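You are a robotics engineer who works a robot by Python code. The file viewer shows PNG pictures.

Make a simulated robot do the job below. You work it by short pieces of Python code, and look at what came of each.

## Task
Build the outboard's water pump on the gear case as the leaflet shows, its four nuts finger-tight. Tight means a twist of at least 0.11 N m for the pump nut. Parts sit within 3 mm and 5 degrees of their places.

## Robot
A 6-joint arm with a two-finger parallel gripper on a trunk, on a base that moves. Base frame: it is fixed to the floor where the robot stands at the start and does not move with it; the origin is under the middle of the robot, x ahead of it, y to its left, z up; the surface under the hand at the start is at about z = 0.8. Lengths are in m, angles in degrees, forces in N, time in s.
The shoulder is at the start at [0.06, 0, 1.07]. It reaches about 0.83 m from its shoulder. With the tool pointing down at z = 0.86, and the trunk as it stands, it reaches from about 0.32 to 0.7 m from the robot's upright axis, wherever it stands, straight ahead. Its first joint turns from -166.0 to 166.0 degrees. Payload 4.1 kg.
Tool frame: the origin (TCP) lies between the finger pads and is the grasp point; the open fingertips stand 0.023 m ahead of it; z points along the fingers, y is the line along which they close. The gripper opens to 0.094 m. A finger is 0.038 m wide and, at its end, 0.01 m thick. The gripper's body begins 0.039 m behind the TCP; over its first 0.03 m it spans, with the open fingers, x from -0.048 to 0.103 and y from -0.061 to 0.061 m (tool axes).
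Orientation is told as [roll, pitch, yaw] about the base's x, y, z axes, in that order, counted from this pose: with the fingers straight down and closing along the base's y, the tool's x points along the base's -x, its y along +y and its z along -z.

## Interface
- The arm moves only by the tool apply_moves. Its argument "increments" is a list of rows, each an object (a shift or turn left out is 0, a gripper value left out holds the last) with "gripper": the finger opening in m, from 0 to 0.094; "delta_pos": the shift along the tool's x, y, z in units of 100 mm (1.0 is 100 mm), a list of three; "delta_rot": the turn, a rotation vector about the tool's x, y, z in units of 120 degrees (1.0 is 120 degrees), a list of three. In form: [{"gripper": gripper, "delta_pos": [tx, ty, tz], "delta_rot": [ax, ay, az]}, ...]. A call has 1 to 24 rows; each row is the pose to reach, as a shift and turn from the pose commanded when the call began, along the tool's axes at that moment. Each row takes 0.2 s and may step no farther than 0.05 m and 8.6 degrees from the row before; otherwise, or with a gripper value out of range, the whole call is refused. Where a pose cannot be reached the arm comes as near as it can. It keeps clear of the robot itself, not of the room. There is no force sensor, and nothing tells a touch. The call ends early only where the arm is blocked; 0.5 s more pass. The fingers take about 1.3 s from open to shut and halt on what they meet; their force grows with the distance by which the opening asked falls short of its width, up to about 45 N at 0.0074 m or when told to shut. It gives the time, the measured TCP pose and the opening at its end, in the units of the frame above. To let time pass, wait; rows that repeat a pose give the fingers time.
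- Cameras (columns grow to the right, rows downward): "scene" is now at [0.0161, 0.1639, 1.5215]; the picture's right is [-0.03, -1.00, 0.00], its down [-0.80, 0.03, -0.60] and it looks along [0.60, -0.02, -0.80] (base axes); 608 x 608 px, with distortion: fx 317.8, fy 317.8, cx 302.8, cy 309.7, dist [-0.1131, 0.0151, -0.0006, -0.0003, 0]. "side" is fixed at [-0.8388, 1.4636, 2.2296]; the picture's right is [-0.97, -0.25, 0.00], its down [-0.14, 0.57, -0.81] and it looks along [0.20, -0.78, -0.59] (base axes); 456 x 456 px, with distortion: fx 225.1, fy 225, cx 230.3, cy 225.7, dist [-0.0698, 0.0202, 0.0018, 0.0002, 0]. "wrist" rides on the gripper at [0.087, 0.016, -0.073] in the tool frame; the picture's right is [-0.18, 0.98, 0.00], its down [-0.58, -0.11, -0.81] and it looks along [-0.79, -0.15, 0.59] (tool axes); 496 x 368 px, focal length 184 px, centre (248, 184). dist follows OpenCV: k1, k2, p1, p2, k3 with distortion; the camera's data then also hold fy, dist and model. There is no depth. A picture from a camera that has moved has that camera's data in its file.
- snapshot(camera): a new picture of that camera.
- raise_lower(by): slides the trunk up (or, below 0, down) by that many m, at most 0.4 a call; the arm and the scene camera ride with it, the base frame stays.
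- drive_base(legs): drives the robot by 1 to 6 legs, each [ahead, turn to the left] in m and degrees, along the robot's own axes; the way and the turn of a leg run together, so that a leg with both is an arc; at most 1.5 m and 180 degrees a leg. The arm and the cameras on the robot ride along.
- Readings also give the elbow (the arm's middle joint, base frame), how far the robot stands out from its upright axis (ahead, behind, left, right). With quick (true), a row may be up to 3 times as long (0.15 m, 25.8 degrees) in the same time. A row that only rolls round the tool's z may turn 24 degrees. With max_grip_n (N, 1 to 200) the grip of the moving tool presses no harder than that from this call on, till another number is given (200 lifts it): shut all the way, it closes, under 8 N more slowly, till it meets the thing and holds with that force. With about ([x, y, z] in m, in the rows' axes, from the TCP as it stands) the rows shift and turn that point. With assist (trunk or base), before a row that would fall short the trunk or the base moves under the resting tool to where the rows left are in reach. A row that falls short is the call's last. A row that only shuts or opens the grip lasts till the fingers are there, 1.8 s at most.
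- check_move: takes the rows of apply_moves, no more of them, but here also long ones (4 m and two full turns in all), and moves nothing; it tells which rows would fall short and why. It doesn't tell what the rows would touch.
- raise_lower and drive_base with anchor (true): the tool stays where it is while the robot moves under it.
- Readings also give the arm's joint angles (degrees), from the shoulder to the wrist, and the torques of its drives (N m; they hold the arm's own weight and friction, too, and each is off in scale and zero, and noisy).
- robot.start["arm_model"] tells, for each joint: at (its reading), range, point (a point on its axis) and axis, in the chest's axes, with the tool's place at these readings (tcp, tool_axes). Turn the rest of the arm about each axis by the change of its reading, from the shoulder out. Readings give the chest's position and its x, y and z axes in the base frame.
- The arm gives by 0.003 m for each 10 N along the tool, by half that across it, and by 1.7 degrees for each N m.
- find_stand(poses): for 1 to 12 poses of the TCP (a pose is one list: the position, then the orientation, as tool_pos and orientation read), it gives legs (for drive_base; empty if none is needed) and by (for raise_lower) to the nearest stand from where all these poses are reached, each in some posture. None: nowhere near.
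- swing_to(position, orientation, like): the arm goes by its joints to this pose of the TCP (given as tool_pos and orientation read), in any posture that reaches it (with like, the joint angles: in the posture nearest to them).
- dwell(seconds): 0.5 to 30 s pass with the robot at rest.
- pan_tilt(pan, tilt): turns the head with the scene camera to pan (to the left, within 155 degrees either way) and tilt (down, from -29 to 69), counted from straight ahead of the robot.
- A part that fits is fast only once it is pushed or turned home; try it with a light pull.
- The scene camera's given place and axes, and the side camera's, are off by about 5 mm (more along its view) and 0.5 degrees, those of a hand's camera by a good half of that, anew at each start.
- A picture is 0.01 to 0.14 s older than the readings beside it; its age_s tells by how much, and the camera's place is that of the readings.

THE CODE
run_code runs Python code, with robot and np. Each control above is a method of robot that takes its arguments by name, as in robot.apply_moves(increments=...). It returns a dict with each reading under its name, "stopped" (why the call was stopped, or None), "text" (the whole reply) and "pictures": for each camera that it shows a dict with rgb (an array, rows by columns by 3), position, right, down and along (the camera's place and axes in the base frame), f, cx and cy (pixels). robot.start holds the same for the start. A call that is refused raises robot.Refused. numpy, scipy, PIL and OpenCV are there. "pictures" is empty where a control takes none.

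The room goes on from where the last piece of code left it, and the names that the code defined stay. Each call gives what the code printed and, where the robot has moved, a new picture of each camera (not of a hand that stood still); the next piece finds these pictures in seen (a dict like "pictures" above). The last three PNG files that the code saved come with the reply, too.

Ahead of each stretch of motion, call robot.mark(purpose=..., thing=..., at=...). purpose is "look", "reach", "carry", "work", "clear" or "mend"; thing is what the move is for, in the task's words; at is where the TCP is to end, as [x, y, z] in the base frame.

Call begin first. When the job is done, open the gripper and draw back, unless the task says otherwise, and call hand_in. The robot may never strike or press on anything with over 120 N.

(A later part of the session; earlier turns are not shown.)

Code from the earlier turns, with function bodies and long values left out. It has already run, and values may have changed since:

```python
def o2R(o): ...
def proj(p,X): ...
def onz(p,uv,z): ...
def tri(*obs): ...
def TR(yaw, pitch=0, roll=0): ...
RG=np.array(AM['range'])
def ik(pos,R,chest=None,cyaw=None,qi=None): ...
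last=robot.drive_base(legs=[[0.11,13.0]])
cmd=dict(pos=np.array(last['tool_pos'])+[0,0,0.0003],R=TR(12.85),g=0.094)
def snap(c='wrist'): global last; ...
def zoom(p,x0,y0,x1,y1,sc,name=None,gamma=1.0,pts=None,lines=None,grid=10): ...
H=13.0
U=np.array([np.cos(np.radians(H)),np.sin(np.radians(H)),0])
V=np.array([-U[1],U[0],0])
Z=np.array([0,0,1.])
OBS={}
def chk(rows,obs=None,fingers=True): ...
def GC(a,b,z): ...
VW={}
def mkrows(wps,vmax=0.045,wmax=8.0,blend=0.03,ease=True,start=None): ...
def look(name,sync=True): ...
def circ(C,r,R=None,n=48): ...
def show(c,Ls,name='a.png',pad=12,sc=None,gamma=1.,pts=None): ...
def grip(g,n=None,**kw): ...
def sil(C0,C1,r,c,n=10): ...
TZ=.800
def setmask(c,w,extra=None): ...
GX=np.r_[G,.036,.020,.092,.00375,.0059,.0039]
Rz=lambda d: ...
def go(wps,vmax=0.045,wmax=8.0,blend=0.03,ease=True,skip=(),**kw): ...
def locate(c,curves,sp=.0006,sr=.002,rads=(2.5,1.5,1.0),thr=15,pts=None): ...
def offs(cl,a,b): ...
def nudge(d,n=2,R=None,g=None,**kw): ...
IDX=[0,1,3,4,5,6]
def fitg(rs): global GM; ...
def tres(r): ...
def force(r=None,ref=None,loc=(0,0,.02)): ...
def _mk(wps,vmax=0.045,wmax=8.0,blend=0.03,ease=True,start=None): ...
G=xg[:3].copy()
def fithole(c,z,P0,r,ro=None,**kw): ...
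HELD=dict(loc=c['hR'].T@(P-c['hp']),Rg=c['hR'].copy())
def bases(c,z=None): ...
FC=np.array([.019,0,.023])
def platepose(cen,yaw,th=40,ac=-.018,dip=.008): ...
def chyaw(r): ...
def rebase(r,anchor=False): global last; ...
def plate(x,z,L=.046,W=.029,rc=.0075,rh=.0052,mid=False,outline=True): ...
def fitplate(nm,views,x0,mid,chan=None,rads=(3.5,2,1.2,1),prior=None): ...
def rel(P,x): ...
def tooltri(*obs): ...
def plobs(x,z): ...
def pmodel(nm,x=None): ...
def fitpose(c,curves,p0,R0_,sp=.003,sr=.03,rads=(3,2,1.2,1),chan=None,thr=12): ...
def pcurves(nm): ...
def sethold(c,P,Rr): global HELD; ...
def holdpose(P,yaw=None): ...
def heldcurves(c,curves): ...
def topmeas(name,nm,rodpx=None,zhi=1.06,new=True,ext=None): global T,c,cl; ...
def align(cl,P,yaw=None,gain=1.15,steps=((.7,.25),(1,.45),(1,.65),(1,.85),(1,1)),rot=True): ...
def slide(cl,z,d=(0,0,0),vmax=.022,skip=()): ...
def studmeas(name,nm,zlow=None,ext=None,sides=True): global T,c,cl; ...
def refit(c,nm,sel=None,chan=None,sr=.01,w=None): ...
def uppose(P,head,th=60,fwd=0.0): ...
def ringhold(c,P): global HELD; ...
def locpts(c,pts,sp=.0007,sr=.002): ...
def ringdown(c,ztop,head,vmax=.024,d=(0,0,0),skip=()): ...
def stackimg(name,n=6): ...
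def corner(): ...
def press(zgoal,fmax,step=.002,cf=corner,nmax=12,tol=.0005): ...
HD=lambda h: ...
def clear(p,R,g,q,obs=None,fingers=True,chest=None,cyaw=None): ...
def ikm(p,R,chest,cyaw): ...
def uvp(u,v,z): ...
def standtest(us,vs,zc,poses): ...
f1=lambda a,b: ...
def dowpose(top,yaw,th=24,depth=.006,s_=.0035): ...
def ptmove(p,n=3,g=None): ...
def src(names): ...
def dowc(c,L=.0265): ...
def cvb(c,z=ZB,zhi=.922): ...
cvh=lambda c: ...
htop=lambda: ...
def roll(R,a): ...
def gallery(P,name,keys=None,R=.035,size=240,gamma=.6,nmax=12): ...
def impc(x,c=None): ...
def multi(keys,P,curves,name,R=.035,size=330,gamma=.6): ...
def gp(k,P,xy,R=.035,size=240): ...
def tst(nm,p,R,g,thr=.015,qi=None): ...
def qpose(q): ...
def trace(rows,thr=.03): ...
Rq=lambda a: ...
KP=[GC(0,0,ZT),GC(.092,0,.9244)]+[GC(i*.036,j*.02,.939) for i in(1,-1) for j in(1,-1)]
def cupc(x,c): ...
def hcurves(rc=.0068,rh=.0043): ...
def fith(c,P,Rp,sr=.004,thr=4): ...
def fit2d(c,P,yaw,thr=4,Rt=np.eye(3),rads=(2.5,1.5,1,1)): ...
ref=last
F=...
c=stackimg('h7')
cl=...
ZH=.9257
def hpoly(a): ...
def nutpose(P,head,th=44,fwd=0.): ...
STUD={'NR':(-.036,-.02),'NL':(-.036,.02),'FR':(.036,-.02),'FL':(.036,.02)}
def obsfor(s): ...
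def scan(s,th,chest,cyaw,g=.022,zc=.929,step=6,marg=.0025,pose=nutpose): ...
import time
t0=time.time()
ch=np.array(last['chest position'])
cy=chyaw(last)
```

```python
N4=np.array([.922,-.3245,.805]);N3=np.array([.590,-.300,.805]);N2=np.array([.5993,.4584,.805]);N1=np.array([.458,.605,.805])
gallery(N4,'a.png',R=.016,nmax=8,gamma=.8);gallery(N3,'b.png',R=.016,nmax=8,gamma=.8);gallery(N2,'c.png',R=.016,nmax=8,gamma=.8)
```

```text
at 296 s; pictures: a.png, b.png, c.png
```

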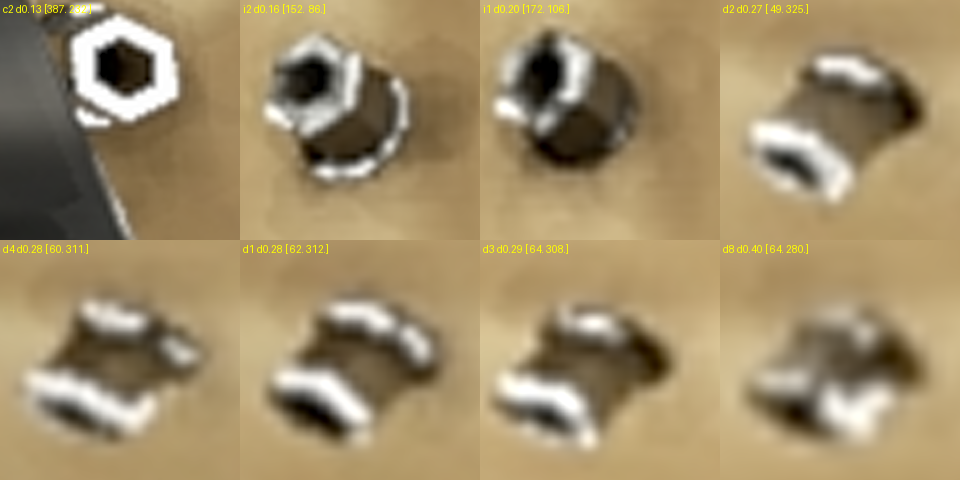

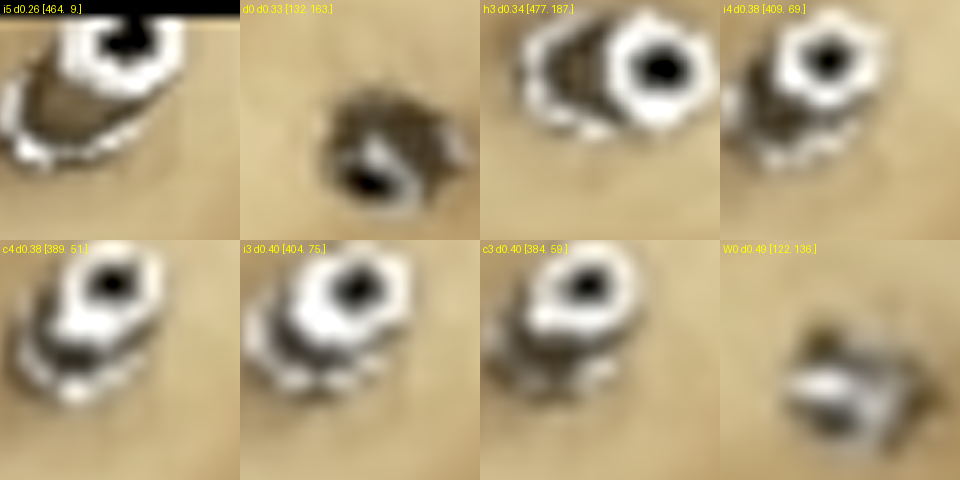

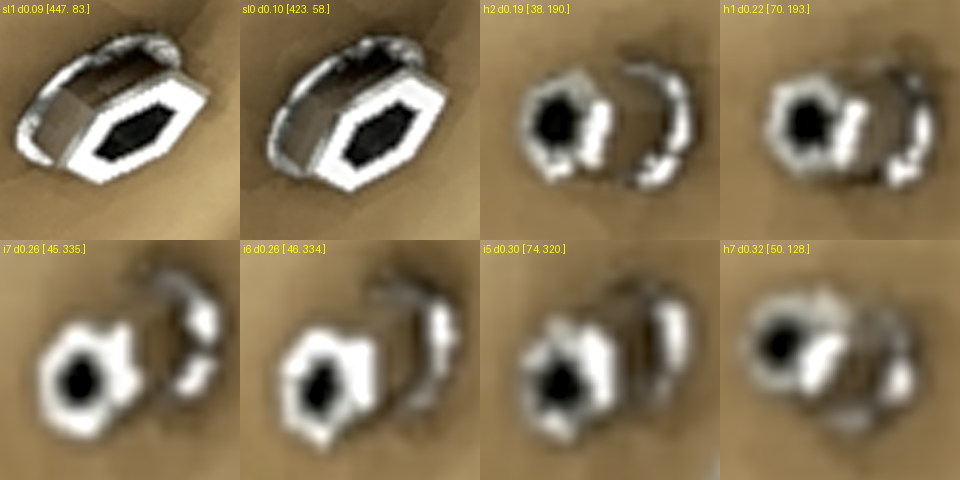

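```python
def hexl(C,af,ph,n=5):
    V_=[np.array(C)+af/np.sqrt(3)*np.array([np.cos(ph+k*np.pi/3),np.sin(ph+k*np.pi/3),0]) for k in range(7)]
    return [np.linspace(V_[k],V_[k+1],n+2)[1:-1] for k in range(6)]
def hexp(C,af,ph): return np.array([np.array(C)+af/np.sqrt(3)*np.array([np.cos(ph+k*np.pi/3),np.sin(ph+k*np.pi/3),0]) for k in range(7)])
def g2(k,P,xy): return gp(k,P,xy,R=.016)
X2,res=tri(g2('sl1',N2,(135,130)),g2('sl0',N2,(140,132)),g2('h2',N2,(76,124)),g2('h1',N2,(87,122)),g2('i7',N2,(80,142)));print(X2,res)
X4,res=tri(g2('c2',N4,(125,68)),g2('i2',N4,(70,80)),g2('i1',N4,(62,72)),g2('d2',N4,(65,162)),g2('d1',N4,(72,172)));print(X4,res)
X3,res=tri(g2('i5',N3,(127,40)),g2('d0',N3,(130,180)),g2('h3',N3,(183,70)),g2('i4',N3,(108,61)),g2('c4',N3,(112,45)));print(X3,res)
for k,P_,X_,pts in(('sl1',N2,X2,[(207,98),(187,77),(112,112),(65,165),(98,183),(178,140)]),('c2',N4,X4,[(117,14),(171,38),(180,95),(130,122),(75,97),(70,40)])):
    W=np.array([onz(*g2(k,P_,p_),.8096) for p_ in pts]);C=W.mean(0);d=W-C;print(k,C,np.hypot(d[:,0],d[:,1]),np.degrees(np.arctan2(d[:,1],d[:,0]))%60)
```

```text
[0.599  0.4587 0.809 ] [0.0006 0.0005 0.0004 0.0003 0.0003]
[ 0.9275 -0.3292  0.8084] [0.0013 0.0005 0.0009 0.0014 0.0004]
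[ 0.5967 -0.3026  0.8093] [0.0003 0.0004 0.0001 0.0013 0.0008]
sl1 [0.5981 0.4592 0.8096] [0.0062 0.0064 0.006  0.0074 0.0071 0.0061] [42.3315 32.277  39.4349 39.7584 37.4018 51.1239]
c2 [ 0.9286 -0.3273  0.8096] [0.0069 0.007  0.0071 0.0069 0.0072 0.0069] [27.6731 29.686  28.0656 27.4677 29.2394 26.7687]
at 296 s; pictures: none, as the robot has not moved
```

```python
def nutc(C,ph,h=.009,af=.012,rf=.0078,tf=.0012):
    C=np.r_[C[:2],0];return [hexp(C+(TZ+h)*Z,af,ph),hexp(C+(TZ+h)*Z,.008,ph),circ(C+TZ*Z,rf,n=24),circ(C+(TZ+tf)*Z,rf,n=24)]
multi(['sl1','sl0','h2'],np.r_[X2[:2],.805],lambda c:nutc(X2,np.radians(39)),'a.png',R=.016,gamma=.8)
multi(['c2','i2','i1'],np.r_[X4[:2],.805],lambda c:nutc([.928,-.328],np.radians(28)),'b.png',R=.016,gamma=.8)
multi(['i5','h3','i4','c4','i3','h4'],np.r_[X3[:2],.805],lambda c:nutc(X3,np.radians(0)),'c.png',R=.018,gamma=.8)
```

```text
at 296 s; pictures: a.png, b.png, c.png
```

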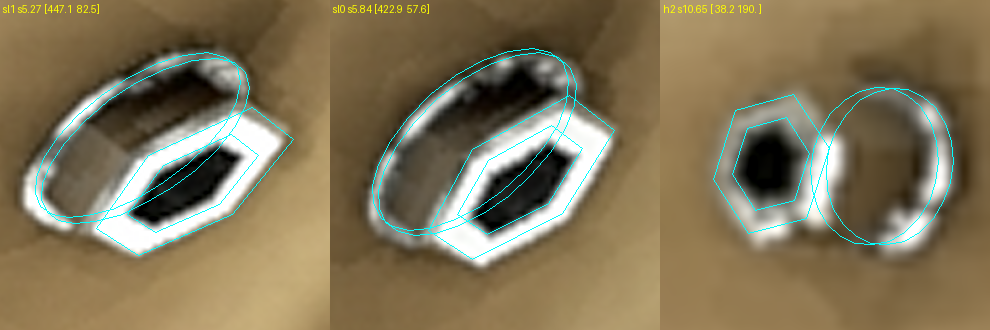

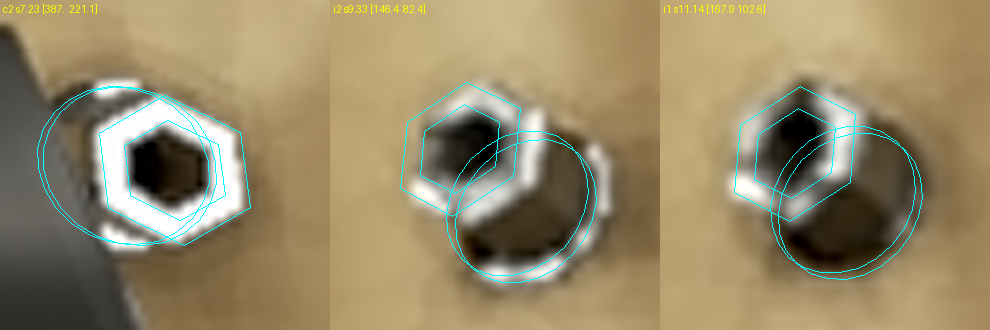

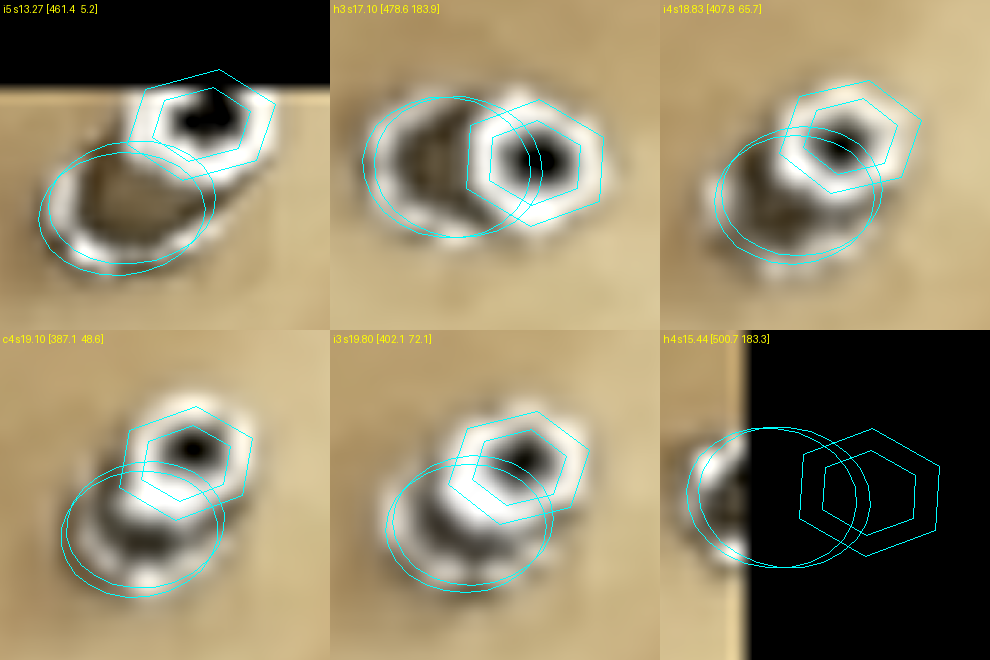

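```python
N4=np.array([.928,-.328,.809]);N3=np.array([.5967,-.3026,.809]);N2=np.array([.599,.4587,.809])
OBS['nut3']=(np.array([[*N3[:2],.801]]),.009)
pn,Rn=nutpose(np.r_[N4[:2],.8028],-32,42);qb=tst('pick',pn,Rn,.022,.04)
p0=cl['hp'].copy();st=dict(cmd,pos=p0,g=.072)
qa,_=ik(p0-.05*U+.05*Z,cmd['R']);qb,_=ik(pn+.05*Z,Rn,qi=qb);print(qa,qb,rel(pn,G))
Rq=lambda a:qpose(qa+(qb-qa)*a)[1]
wp=[(p0-.012*U+.03*Z,None),(p0-.05*U+.06*Z-.008*V,Rq(.02)),(GC(-.06,-.10,1.01),Rq(.2),.022),(GC(.02,-.23,1.01),Rq(.45)),(GC(.13,-.36,.97),Rq(.7)),(pn+.09*Z-.015*U,Rq(.95)),(pn+.05*Z,Rn),(pn+.03*Z,Rn)]
rows=mkrows(wp,vmax=.045,blend=.03,start=st);print(chk(rows));trace(rows)
for th in(42,46):
    for s in('NL','FR'): print(s,th,scan(s,th,ch,cy,g=.019,marg=.002,step=5)[0])
```

```text
pick         [ 22.   61.2   0.   54.7 -33.5  28.7  47.9] 0.0 {'tray': (0.0222, 'cam'), 'bench': (0.0028, 'hand')}
[-46.2 -13.4   0.  143.1 -86.8  38.2 -64.8] [ 22.   57.1   0.   53.5 -29.   33.2  42.7] [ 0.2612 -0.4836]
rows 33 ik 0 q end [ 22.   58.6   0.   54.2 -30.8  31.3  44.7] max step 10.8 clear {'shaft': (0.0237, 'cam', 0), 'studs': (0.0113, 'finger', 0), 'stack': (0.0062, 'finger', 0), 'tray': (0.0279, 'cam', 32), 'bench': (0.0328, 'hand', 32)}
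True
0 [-0.029  0.001  0.953] [ -39.4   -1.9    0.   140.  -103.5   34.   -50. ]  {'shaft': (0.0237, 'cam'), 'studs': (0.0113, 'finger'), 'stack': (0.0062, 'finger')}
1 [-0.043 -0.001  0.977] [-41.3  -7.4   0.  140.5 -94.5  34.7 -58.5]  {'studs': (0.0151, 'finger'), 'stack': (0.0236, 'finger')}
2 [-0.07  -0.01   0.999] [-44.4 -14.8   0.  142.6 -83.7  38.1 -64.7]  {}
3 [-0.071 -0.028  1.003] [-42.4 -17.    0.  143.4 -81.   38.6 -61.2]  {}
4 [-0.068 -0.047  1.005] [-39.4 -18.5   0.  143.8 -79.1  38.2 -57.5]  {}
5 [-0.065 -0.066  1.007] [-36.1 -19.8   0.  144.1 -76.7  37.5 -54.4]  {}
6 [-0.062 -0.085  1.009] [-32.4 -20.9   0.  144.1 -73.8  36.6 -52. ]  {}
7 [-0.057 -0.104  1.01 ] [-28.3 -21.3   0.  143.6 -71.4  35.2 -49.3]  {}
8 [-0.046 -0.123  1.01 ] [-23.7 -20.3   0.  142.7 -71.4  33.2 -44.4]  {}
9 [-0.034 -0.142  1.01 ] [-19.1 -18.8   0.  141.3 -70.9  31.3 -39.9]  {}
10 [-0.022 -0.161  1.01 ] [-14.8 -17.    0.  139.6 -69.8  29.5 -35.9]  {}
11 [-0.01 -0.18  1.01] [-10.7 -14.9   0.  137.5 -67.9  27.9 -32.5]  {}
12 [ 0.001 -0.2    1.01 ] [ -6.8 -12.7   0.  135.1 -65.1  26.5 -29.9]  {}
13 [ 0.013 -0.219  1.01 ] [ -3.1 -10.3   0.  132.3 -61.4  25.4 -28.1]  {}
14 [ 0.027 -0.238  1.007] [  0.2  -7.2   0.  129.5 -59.2  24.3 -24.6]  {}
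15 [ 0.043 -0.257  1.002] [  3.1  -3.4   0.  126.5 -59.7  23.  -18.1]  {}
16 [ 0.059 -0.276  0.996] [  5.7   0.5   0.  123.2 -59.3  22.1 -12.4]  {}
17 [ 0.075 -0.295  0.99 ] [  8.1   4.4   0.  119.5 -57.9  21.5  -7.6]  {}
18 [ 0.091 -0.314  0.984] [ 10.3   8.4   0.  115.4 -55.4  21.3  -3.7]  {}
19 [ 0.107 -0.333  0.978] [ 12.3  12.3   0.  111.  -51.9  21.4  -0.8]  {}
20 [ 0.123 -0.352  0.972] [ 14.1  16.4   0.  106.2 -47.6  21.9   1.4]  {}
21 [ 0.14  -0.37   0.966] [ 15.7  20.5   0.  101.3 -44.8  22.4   5.2]  {}
22 [ 0.157 -0.388  0.959] [ 17.1  24.7   0.   96.2 -42.9  22.9  10. ]  {}
23 [ 0.174 -0.407  0.952] [ 18.3  29.1   0.   90.6 -40.4  23.8  14.2]  {}
24 [ 0.191 -0.425  0.945] [ 19.5  33.6   0.   84.5 -37.4  25.2  18.1]  {}
25 [ 0.208 -0.443  0.938] [ 20.5  38.3   0.   77.7 -34.2  27.1  21.6]  {}
26 [ 0.225 -0.461  0.931] [ 21.5  43.5   0.   69.9 -30.8  29.5  25. ]  {}
27 [ 0.242 -0.478  0.923] [ 22.4  49.1   0.   61.3 -27.6  32.5  28.7]  {}
28 [ 0.254 -0.484  0.9  ] [ 22.3  54.2   0.   55.9 -28.   33.3  36.7]  {}
29 [ 0.261 -0.484  0.882] [ 22.   57.    0.   53.8 -29.2  33.   42.8]  {}
30 [ 0.261 -0.484  0.87 ] [ 22.   58.1   0.   54.  -30.1  31.9  44. ]  {}
31 [ 0.261 -0.484  0.864] [ 22.   58.5   0.   54.2 -30.6  31.5  44.5]  {'tray': (0.0287, 'cam')}
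32 [ 0.261 -0.484  0.863] [ 22.   58.6   0.   54.2 -30.8  31.3  44.7]  {'tray': (0.0279, 'cam')}
NL 42 [(-85, -40, 45), (-25, 25, 50), (40, 45, 5), (70, 85, 15)]
FR 42 [(-85, -40, 45), (-25, 25, 50), (65, 85, 20)]
NL 46 [(-95, 45, 140), (75, 95, 20)]
FR 46 [(-95, 15, 110), (80, 95, 15)]
at 296 s; pictures: none, as the robot has not moved
```

```python
robot.mark(purpose='clear',thing='housing',at=[float(x) for x in p0-.05*U+.06*Z])
nudge(.0045*Z,n=1);grip(.072)
c=look('h8',sync='pos');p0=cmd['pos'].copy()
wp[:2]=[(p0-.012*U+.03*Z,None),(p0-.05*U+.06*Z-.008*V,Rq(.02))]
robot.mark(purpose='reach',thing='pump nut',at=[float(x) for x in pn])
go(wp,vmax=.045,blend=.03)
c=look('n1',sync='pos');c=stackimg('n1')
show(c,nutc(N4,np.radians(28)),'a.png',pad=25,gamma=.8)
sc=snap('scene');zoom(sc,255,220,325,345,8,'b.png',gamma=.7)
```

```text
t 296.8 cmd [0.5423 0.0813 0.943 ] err mm [ 0.2  2.4 -2.3] deg [ 0.2  0.  -0.4] w 0.0575 tau [-1.13, -9.07, -0.07, -7.14, -0.67, 1.0, 0.16] chest z 0.9593 stopped None
t 297.5 cmd [0.5423 0.0813 0.943 ] err mm [ 0.2  2.5 -2.2] deg [ 0.2 -0.2 -0.3] w 0.0722 tau [-1.25, -8.85, -0.04, -6.26, -0.53, 0.8, 0.12] chest z 0.9596 stopped None
look h8 true-cmd mm [ 0.7  1.  -1.4] deg [ 0.19 -0.12 -0.28]
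rows 33 ik 0 q end [ 22.1  58.5   0.   54.4 -30.7  31.2  44.7] max step 10.8 clear {'shaft': (0.024, 'cam', 0), 'studs': (0.012, 'finger', 0), 'stack': (0.0069, 'finger', 0), 'tray': (0.0279, 'cam', 32), 'bench': (0.0328, 'hand', 32)}
t 301.4 cmd [ 0.6838 -0.1688  0.9959] err mm [ 1.3 -0.  -1.7] deg [ 0.4  0.2 -0.4] w 0.0216 tau [-1.51, -10.07, 0.05, -7.67, -0.43, -0.08, 0.11] chest z 0.9596 stopped None
t 304.9 cmd [ 0.9269 -0.3273  0.8626] err mm [ 0.5 -0.3 -0.4] deg [-0.1  0.2 -0.3] w 0.0216 tau [-1.02, -23.37, -0.03, -8.2, -0.33, -0.58, 0.08] chest z 0.9596 stopped None
look n1 true-cmd mm [ 0.  -0.7 -0.7] deg [-0.06  0.19 -0.27]
show a.png origin 198 38 sc 11
at 305 s; pictures: scene, wrist, side, a.png, b.png
```

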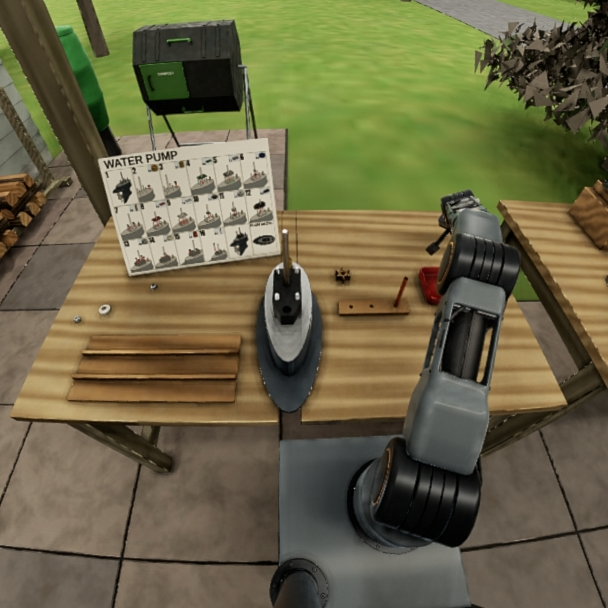

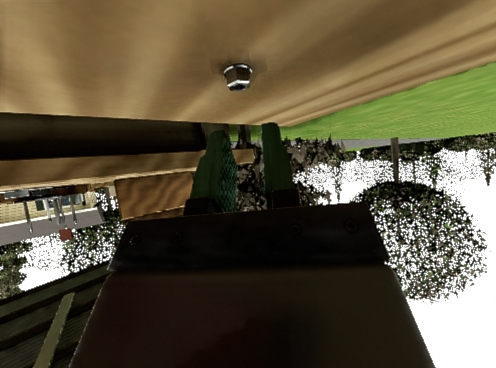

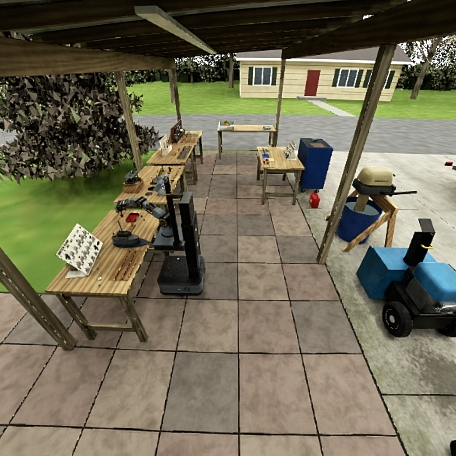

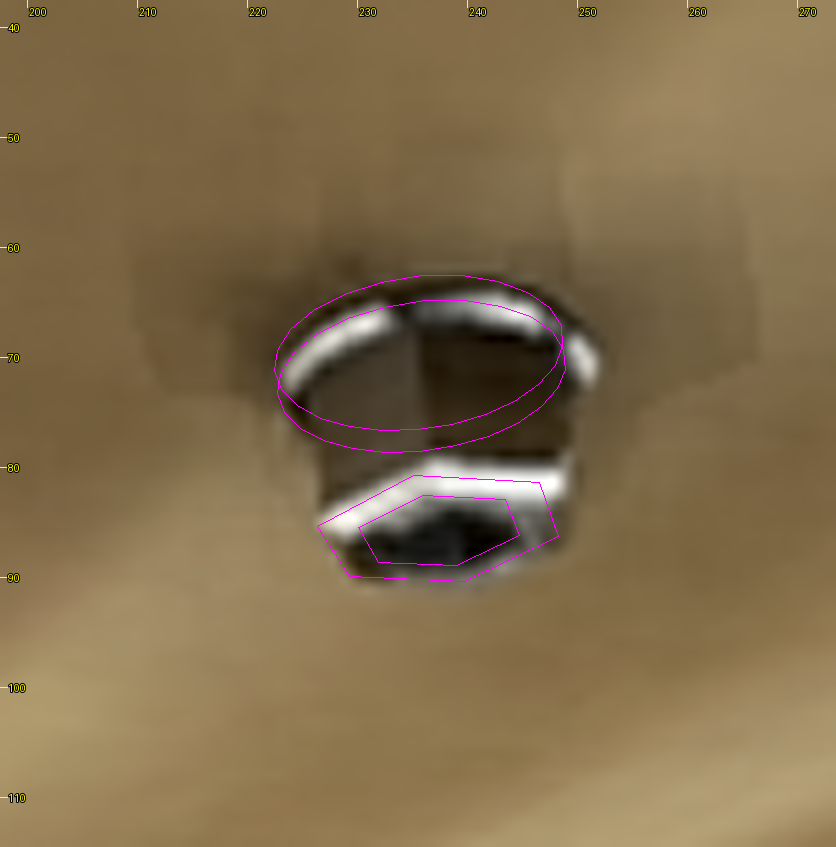

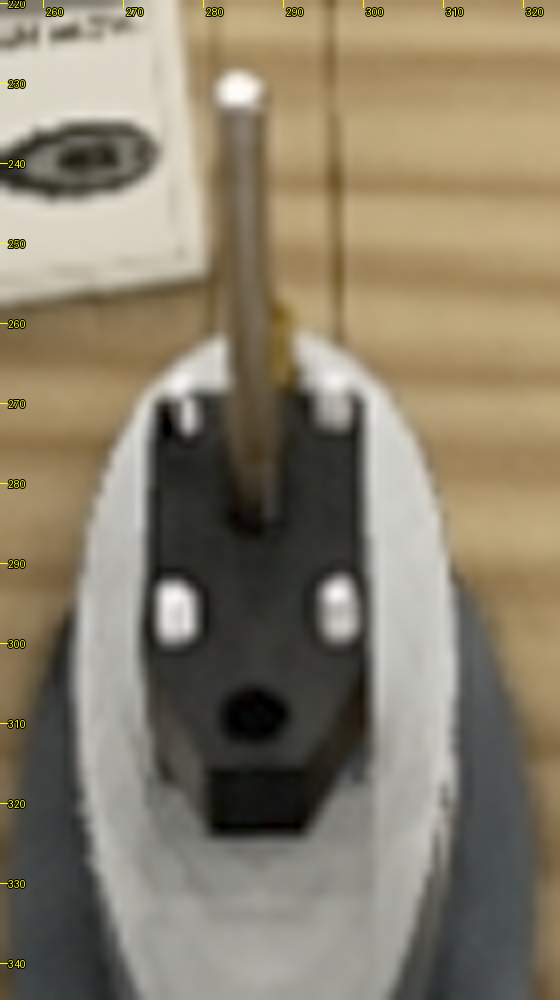

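```python
NP=dict(h=.009,af=.0123,rf=.0084,tf=.0014)
N4=np.array([.9284,-.3273,.809])
pn,Rn=nutpose(np.r_[N4[:2],.8032],-32,42)
ref=last
go([(pn+.012*Z,Rn),(pn,Rn)],vmax=.012);F=force(ref=ref);print(np.array(last['tool_pos'])+o2R(last['orientation'])@FC)
c=look('n2',sync='pos');c=stackimg('n2');print('corner',Rz(32)@(c['hp']+c['hR']@FC-np.r_[N4[:2],TZ]))
zoom(c,210,100,285,160,13,'a.png',gamma=.6,lines=[(proj(c,L),1) for L in nutc(N4,np.radians(28),**NP)])
zoom(c,210,100,285,160,13,'b.png',gamma=.6)
```

```text
rows 7 ik 0 q end [ 22.   61.1   0.   54.8 -33.5  28.8  48. ] max step 1.1 clear {'tray': (0.0228, 'cam', 6), 'bench': (0.0032, 'hand', 6)}
t 306.6 cmd [ 0.9273 -0.3266  0.833 ] err mm [-1.5 -0.2  0.1] deg [-0.1  0.2 -0.3] w 0.0216 tau [-1.36, -22.75, 0.05, -8.01, -0.36, -0.54, 0.14] chest z 0.9596 stopped None
force U,V,Z [-0.4 -0.2  0.7] tau res [-0.34  0.8   0.07 -0.03  0.01  0.06]
[ 0.9268 -0.3275  0.8033]
look n2 true-cmd mm [-1.2  0.8  0.2] deg [-0.11  0.21 -0.22]
corner [-0.0015 -0.0001  0.0034]
at 307 s; pictures: scene, wrist, side, a.png, b.png
```

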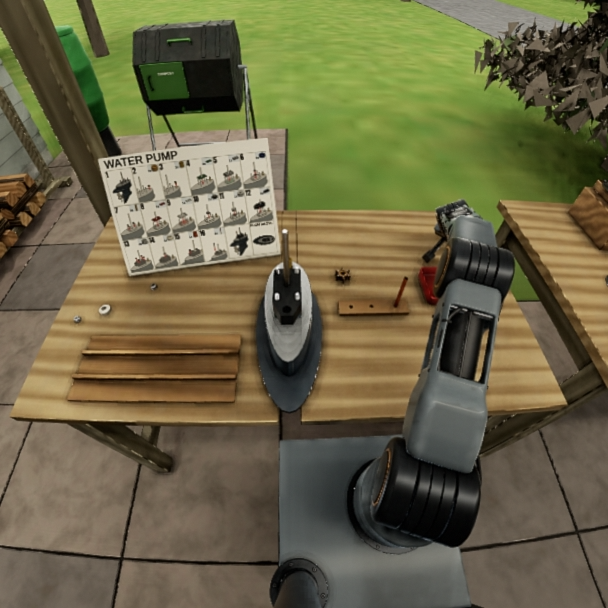

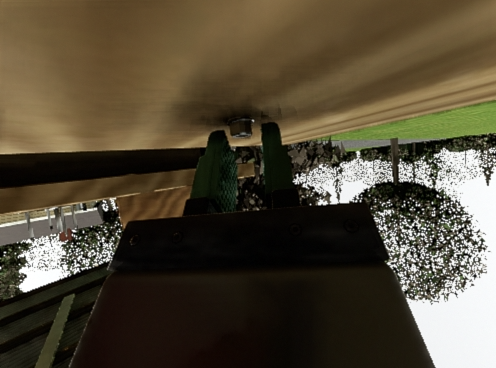

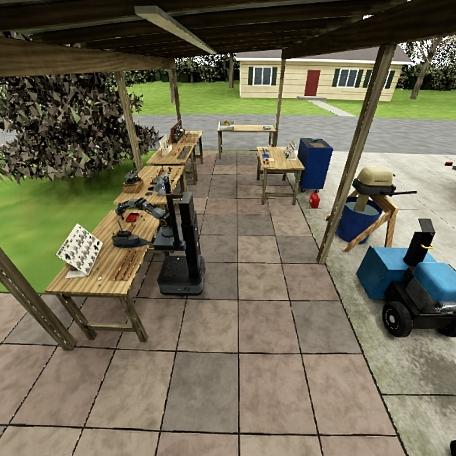

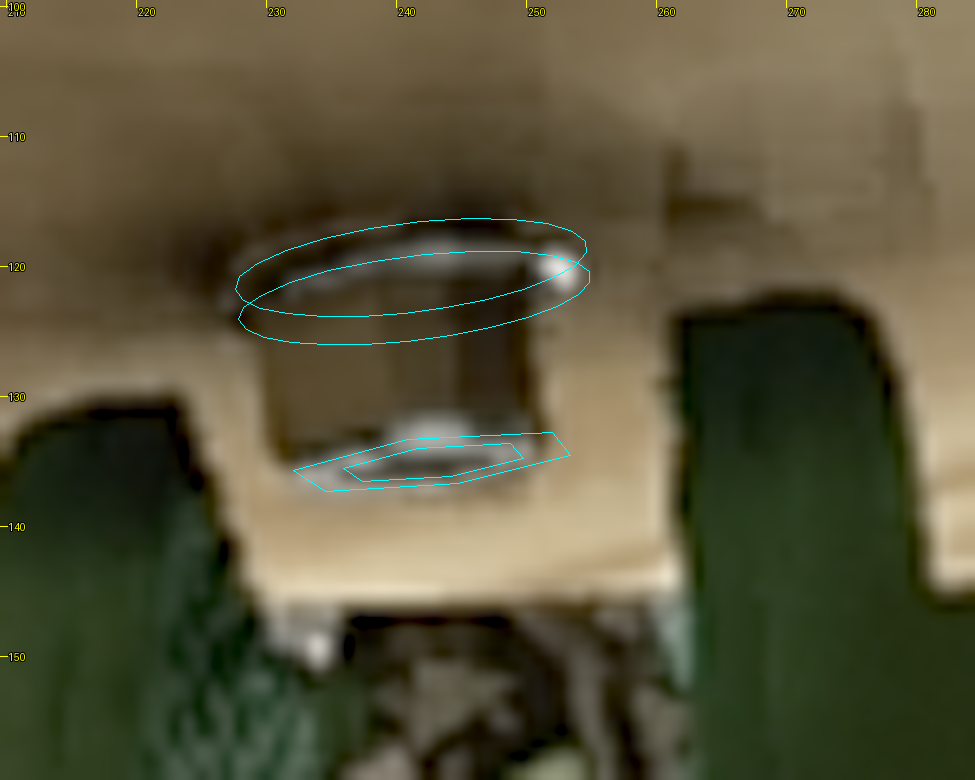

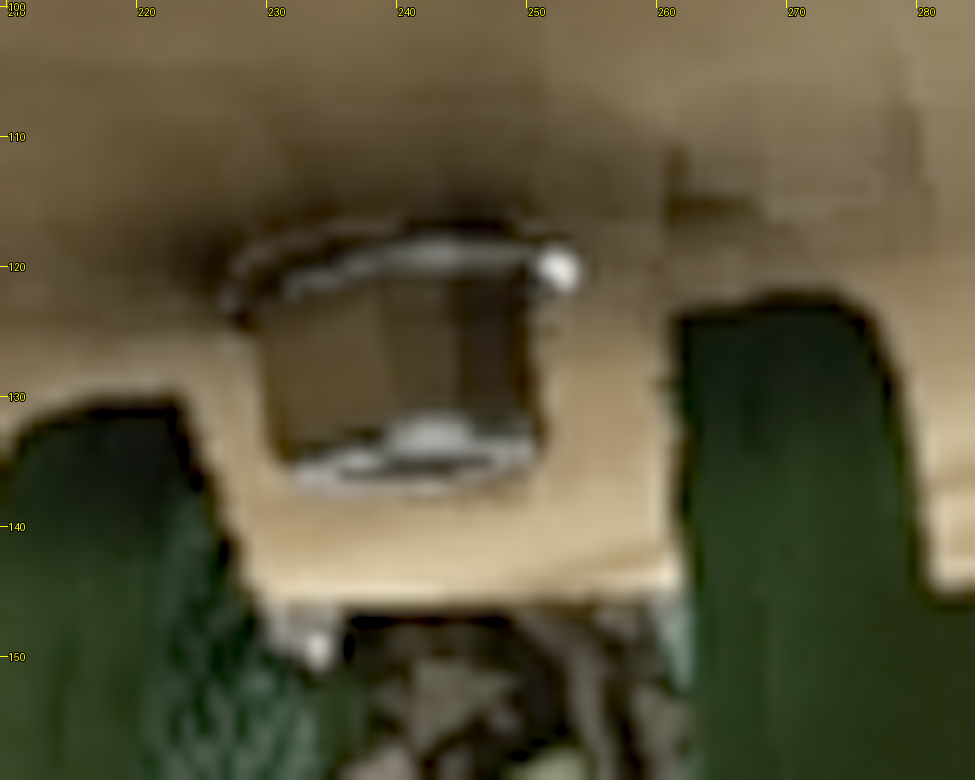

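```python
grip(0,22);F=force(ref=ref)
c=look('n3',sync='pos');c=stackimg('n3')
def nuthold(c,N):
    global HELD
    loc=c['hR'].T@(np.r_[N[:2],TZ]-c['hp']);print('nut in hand',loc);loc[1]=0
    HELD=dict(loc=loc,Rrel=c['hR'].T@Rz(np.degrees(np.arctan2(c['hR'][1,1],c['hR'][0,1]))-90))
def heldnut(c,dphi=0):
    return heldcurves(c,[hexp([0,0,NP['h']],NP['af'],dphi),hexp([0,0,NP['tf']],NP['af'],dphi),circ([0,0,0],NP['rf'],n=24),circ([0,0,NP['tf']],NP['rf'],n=24)])
nuthold(c,N4);print('corner',Rz(32)@(c['hp']+c['hR']@FC-np.r_[N4[:2],TZ]))
zoom(c,210,100,285,160,13,'a.png',gamma=.6,lines=[(proj(c,L),1) for L in heldnut(c)])
```

```text
t 307.6 cmd [ 0.9262 -0.3259  0.8332] err mm [-0.3 -0.9 -0.3] deg [ 0.  -0.2 -0.3] w 0.0143 tau [-1.42, -22.93, -0.06, -8.18, -0.19, -0.37, 0.08] chest z 0.9596 stopped None
force U,V,Z [ 1.1 -1.1 -0.1] tau res [-0.4   0.6  -0.11  0.13  0.18  0.  ]
look n3 true-cmd mm [ 0.1 -0.3 -0.3] deg [ 0.02 -0.23 -0.24]
nut in hand [0.0204 0.     0.0261]
corner [-0.001  -0.      0.0032]
at 308 s; pictures: scene, wrist, side, a.png
```

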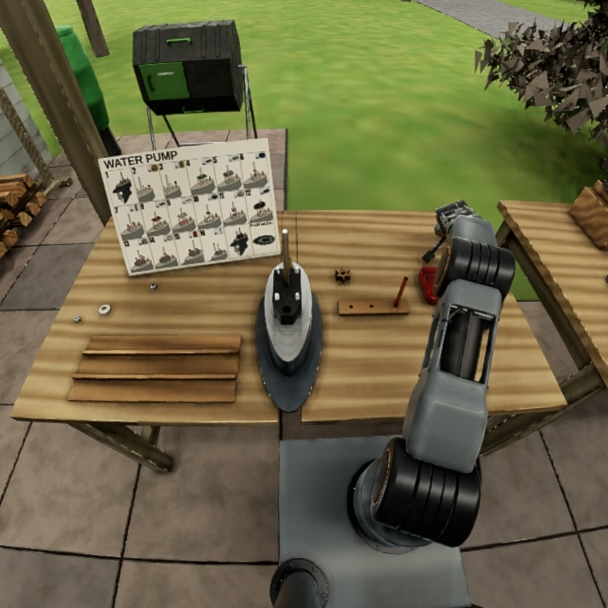

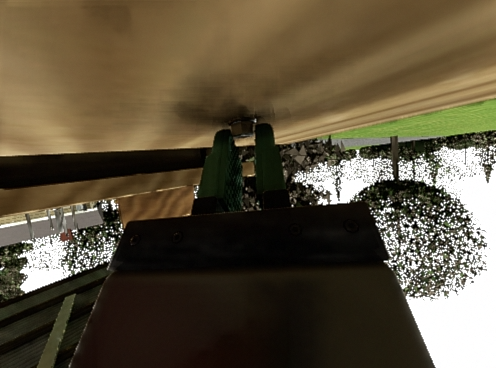

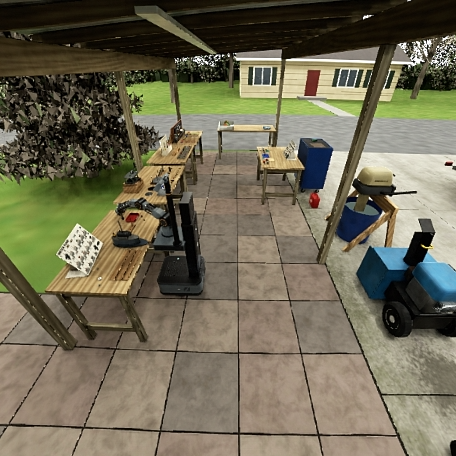

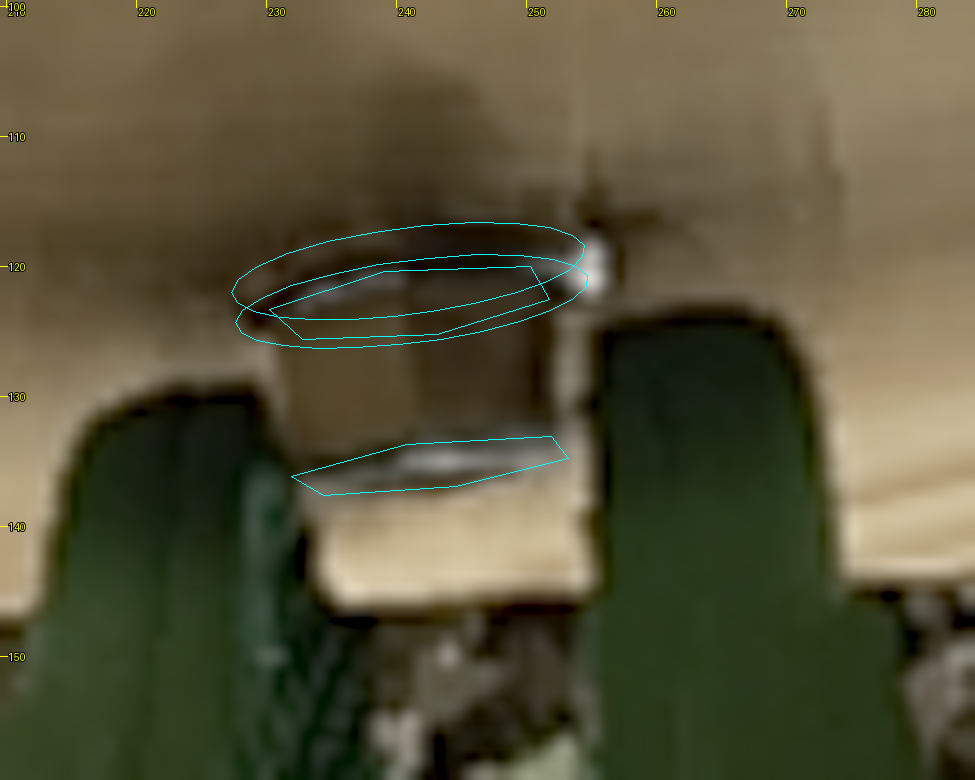

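```python
r=robot.snapshot(camera='wrist');print({k:v for k,v in r.items() if k not in('pictures','text')});print(r['text'][:600])
c=stackimg('n3',16)
zoom(c,220,108,268,146,22,'a.png',gamma=.45)
zoom(VW['n2']['cal'],220,108,268,146,22,'b.png',gamma=.45)
```

```text
{'stopped': None, 'taken': ''}
taken
at 308 s; pictures: a.png, b.png
```

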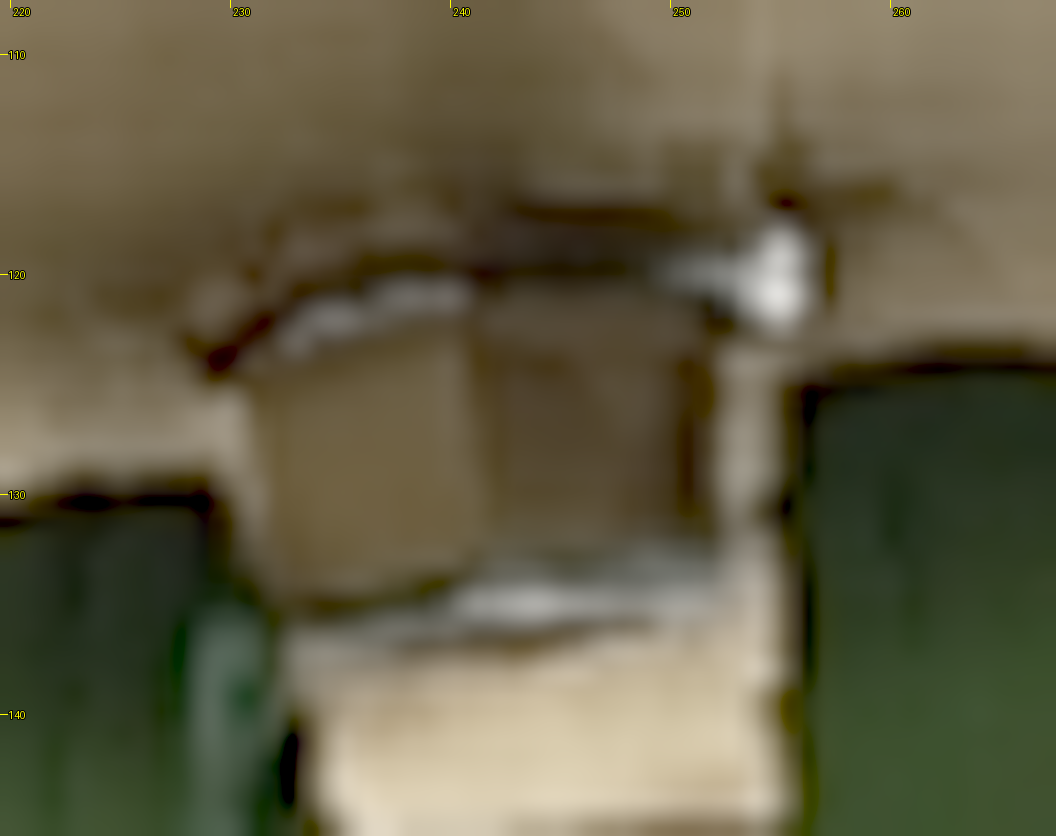

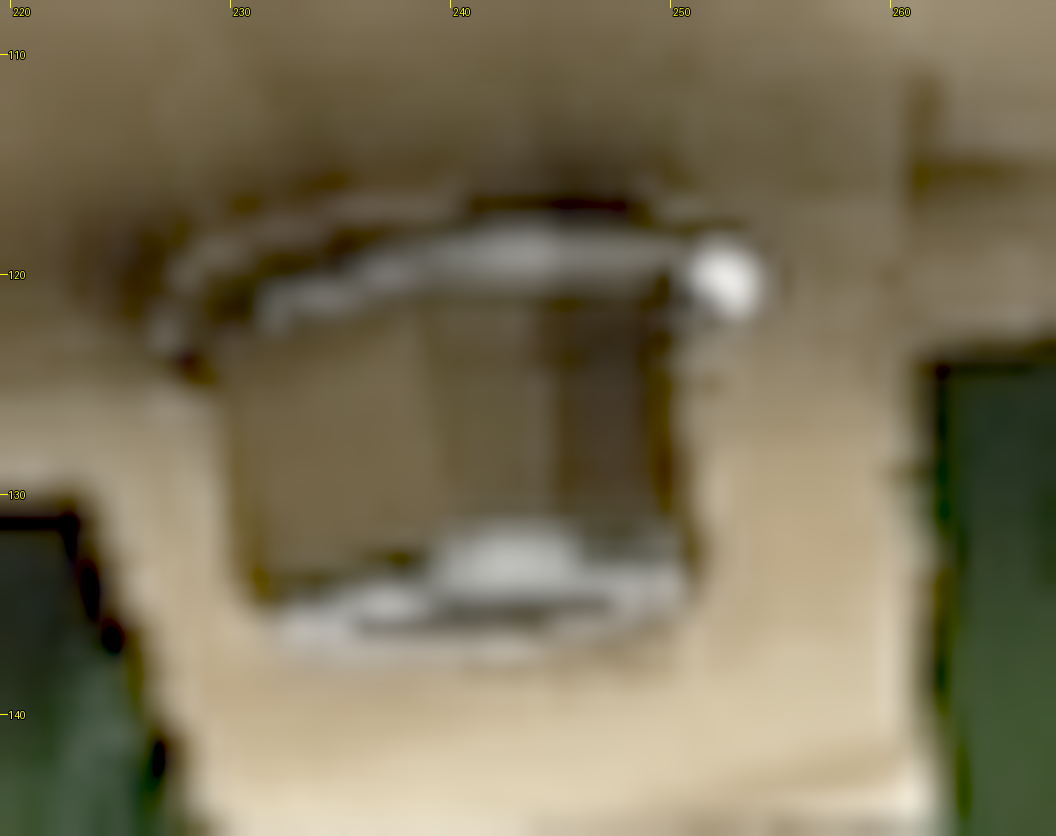

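```python
HS=H+8
S_=lambda s,z:GC(*STUD[s],z)
for z in(.95,.939): tst('z%.3f'%z,*holdpose(S_('NL',z),HS),.0143)
p0=cmd['pos'].copy()
wp=[(p0+.05*Z,None),holdpose(GC(.18,-.41,.93),-25),holdpose(GC(.02,-.23,.975),-8),holdpose(GC(-.06,-.08,.972),10),holdpose(GC(-.052,.0,.965),HS),holdpose(S_('NL',.957),HS),holdpose(S_('NL',.948),HS)]
rows=mkrows(wp,vmax=.045,blend=.02);print(chk([(p,R,.0143) for p,R,g in rows]));trace(rows)
```

```text
z0.950       [-37.   -7.    0.  131.2 -49.5  25.8  69.5] 0.0 {'shaft': (0.0042, 'finger'), 'studs': (0.0145, 'finger')}
  z0.939       [-37.   -5.8   0.  132.2 -53.   24.5  73.4] 0.0 {'shaft': (0.004, 'finger'), 'studs': (0.0045, 'finger')}
rows 20 ik 0 q end [-37.   -6.8   0.  131.4 -50.1  25.6  70.1] max step 11.1 clear {'tube': (0.0422, 'cam', 6), 'shaft': (0.004, 'finger', 17), 'studs': (0.0126, 'finger', 19), 'stack': (0.0255, 'finger', 19), 'tray': (0.024, 'cam', 0), 'bench': (0.0166, 'hand', 0)}
True
0 [ 0.261 -0.482  0.846] [ 21.9  59.6   0.   55.2 -32.5  29.7  46.8]  {'tray': (0.024, 'cam'), 'bench': (0.0166, 'hand')}
1 [ 0.26  -0.481  0.875] [ 21.9  57.    0.   55.2 -30.2  32.   44.2]  {}
2 [ 0.238 -0.462  0.905] [ 21.3  48.1   0.   66.1 -30.8  29.5  44.3]  {}
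3 [ 0.211 -0.438  0.931] [ 20.4  39.1   0.   77.2 -31.5  27.   44.4]  {}
4 [ 0.184 -0.414  0.957] [ 19.3  30.8   0.   86.3 -31.   25.7  43.3]  {}
5 [ 0.155 -0.383  0.969] [ 17.6  23.3   0.   95.7 -31.7  23.5  43.5]  {}
6 [ 0.126 -0.35   0.978] [ 15.4  16.1   0.  104.6 -32.8  21.7  44.1]  {}
7 [ 0.096 -0.317  0.986] [ 12.7   9.2   0.  112.3 -33.3  20.8  44.5]  {}
8 [ 0.067 -0.284  0.994] [  9.5   2.3   0.  119.1 -33.4  20.8  44.6]  {}
9 [ 0.038 -0.252  1.002] [  5.6  -4.5   0.  125.1 -33.2  21.9  44.8]  {}
10 [ 0.011 -0.217  1.008] [  0.6 -10.5   0.  130.  -33.5  23.5  45.9]  {}
11 [-0.01  -0.177  1.007] [ -5.9 -14.8   0.  133.9 -35.   24.6  48.4]  {}
12 [-0.031 -0.138  1.006] [-13.3 -18.2   0.  136.9 -37.1  26.3  52.2]  {}
13 [-0.053 -0.098  1.005] [-21.6 -20.6   0.  139.  -39.7  28.5  56.9]  {}
14 [-0.06  -0.056  1.003] [-29.  -19.    0.  138.2 -42.1  29.1  60.9]  {}
15 [-0.056 -0.012  0.999] [-34.5 -14.3   0.  135.1 -43.7  27.7  62.5]  {'shaft': (0.0216, 'finger')}
16 [-0.045  0.011  0.993] [-36.5  -9.9   0.  132.1 -46.   26.9  65.3]  {'shaft': (0.0083, 'finger'), 'studs': (0.0252, 'finger')}
17 [-0.039  0.019  0.988] [-37.   -7.5   0.  130.8 -48.   26.5  67.8]  {'shaft': (0.004, 'finger'), 'studs': (0.0194, 'finger')}
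18 [-0.038  0.02   0.983] [-37.   -6.9   0.  131.3 -49.5  25.8  69.5]  {'shaft': (0.0041, 'finger'), 'studs': (0.0143, 'finger'), 'stack': (0.0272, 'finger')}
19 [-0.038  0.02   0.981] [-37.   -6.8   0.  131.4 -50.1  25.6  70.1]  {'shaft': (0.004, 'finger'), 'studs': (0.0126, 'finger'), 'stack': (0.0255, 'finger')}
at 308 s; pictures: none, as the robot has not moved
```

```python
robot.mark(purpose='carry',thing='pump nut',at=[float(x) for x in holdpose(S_('NL',.938),HS)[0]])
wp[-2:]=[holdpose(S_('NL',.957)-.002*U,HS),holdpose(S_('NL',.948)-.0015*U,HS)]
go(wp,vmax=.045,blend=.02)
c=look('n4',sync=False);c=stackimg('n4',10)
def topcurves(c,skip=()):
    L=sil(GC(0,0,ZH+.003),GC(0,0,1.06),GX[7],c,30)
    for k in STUD:
        if k not in skip: L+=sil(S_(k,ZH+.002),S_(k,.937),.0038,c,8)+[circ(S_(k,.939),.003,n=12)]
    return L
setmask(c,last['gripper_width'],[np.vstack(heldnut(c))])
cl=locate(c,topcurves);T=offs(cl,*STUD['NL'])
zoom(cl,140,40,300,160,6,'a.png',gamma=.6,lines=[(proj(cl,L),1) for L in heldnut(cl)]+[(proj(cl,L),0) for L in topcurves(cl)+[circ(GC(-.064,0,ZH),.008)]])
zoom(cl,215,80,270,146,16,'b.png',gamma=.55)
```

```text
rows 20 ik 0 q end [-37.2  -7.    0.  131.6 -50.2  25.7  70.4] max step 11.2 clear {'tube': (0.042, 'cam', 6), 'shaft': (0.0052, 'finger', 19), 'studs': (0.0127, 'finger', 19), 'stack': (0.0254, 'finger', 19), 'tray': (0.024, 'cam', 0), 'bench': (0.0166, 'hand', 0)}
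t 311.9 cmd [0.5231 0.0978 0.981 ] err mm [-0.8  0.5  1.3] deg [ 0.3  0.2 -0. ] w 0.0143 tau [-1.44, -8.23, -0.03, -7.37, -0.35, -0.29, 0.12] chest z 0.9596 stopped None
look n4 true-cmd mm [-0.3  0.2  2.3] deg [ 0.26  0.2  -0.1 ]
locate d mm [-0.08 -0.58 -0.64] deg [-0.04 -0.04 -0.01] n 72 med px 0.19 sd [0.36 0.12 0.14]
held point z 0.9496  off mm U -2.05 V -0.15
at 312 s; pictures: scene, wrist, side, a.png, b.png
```

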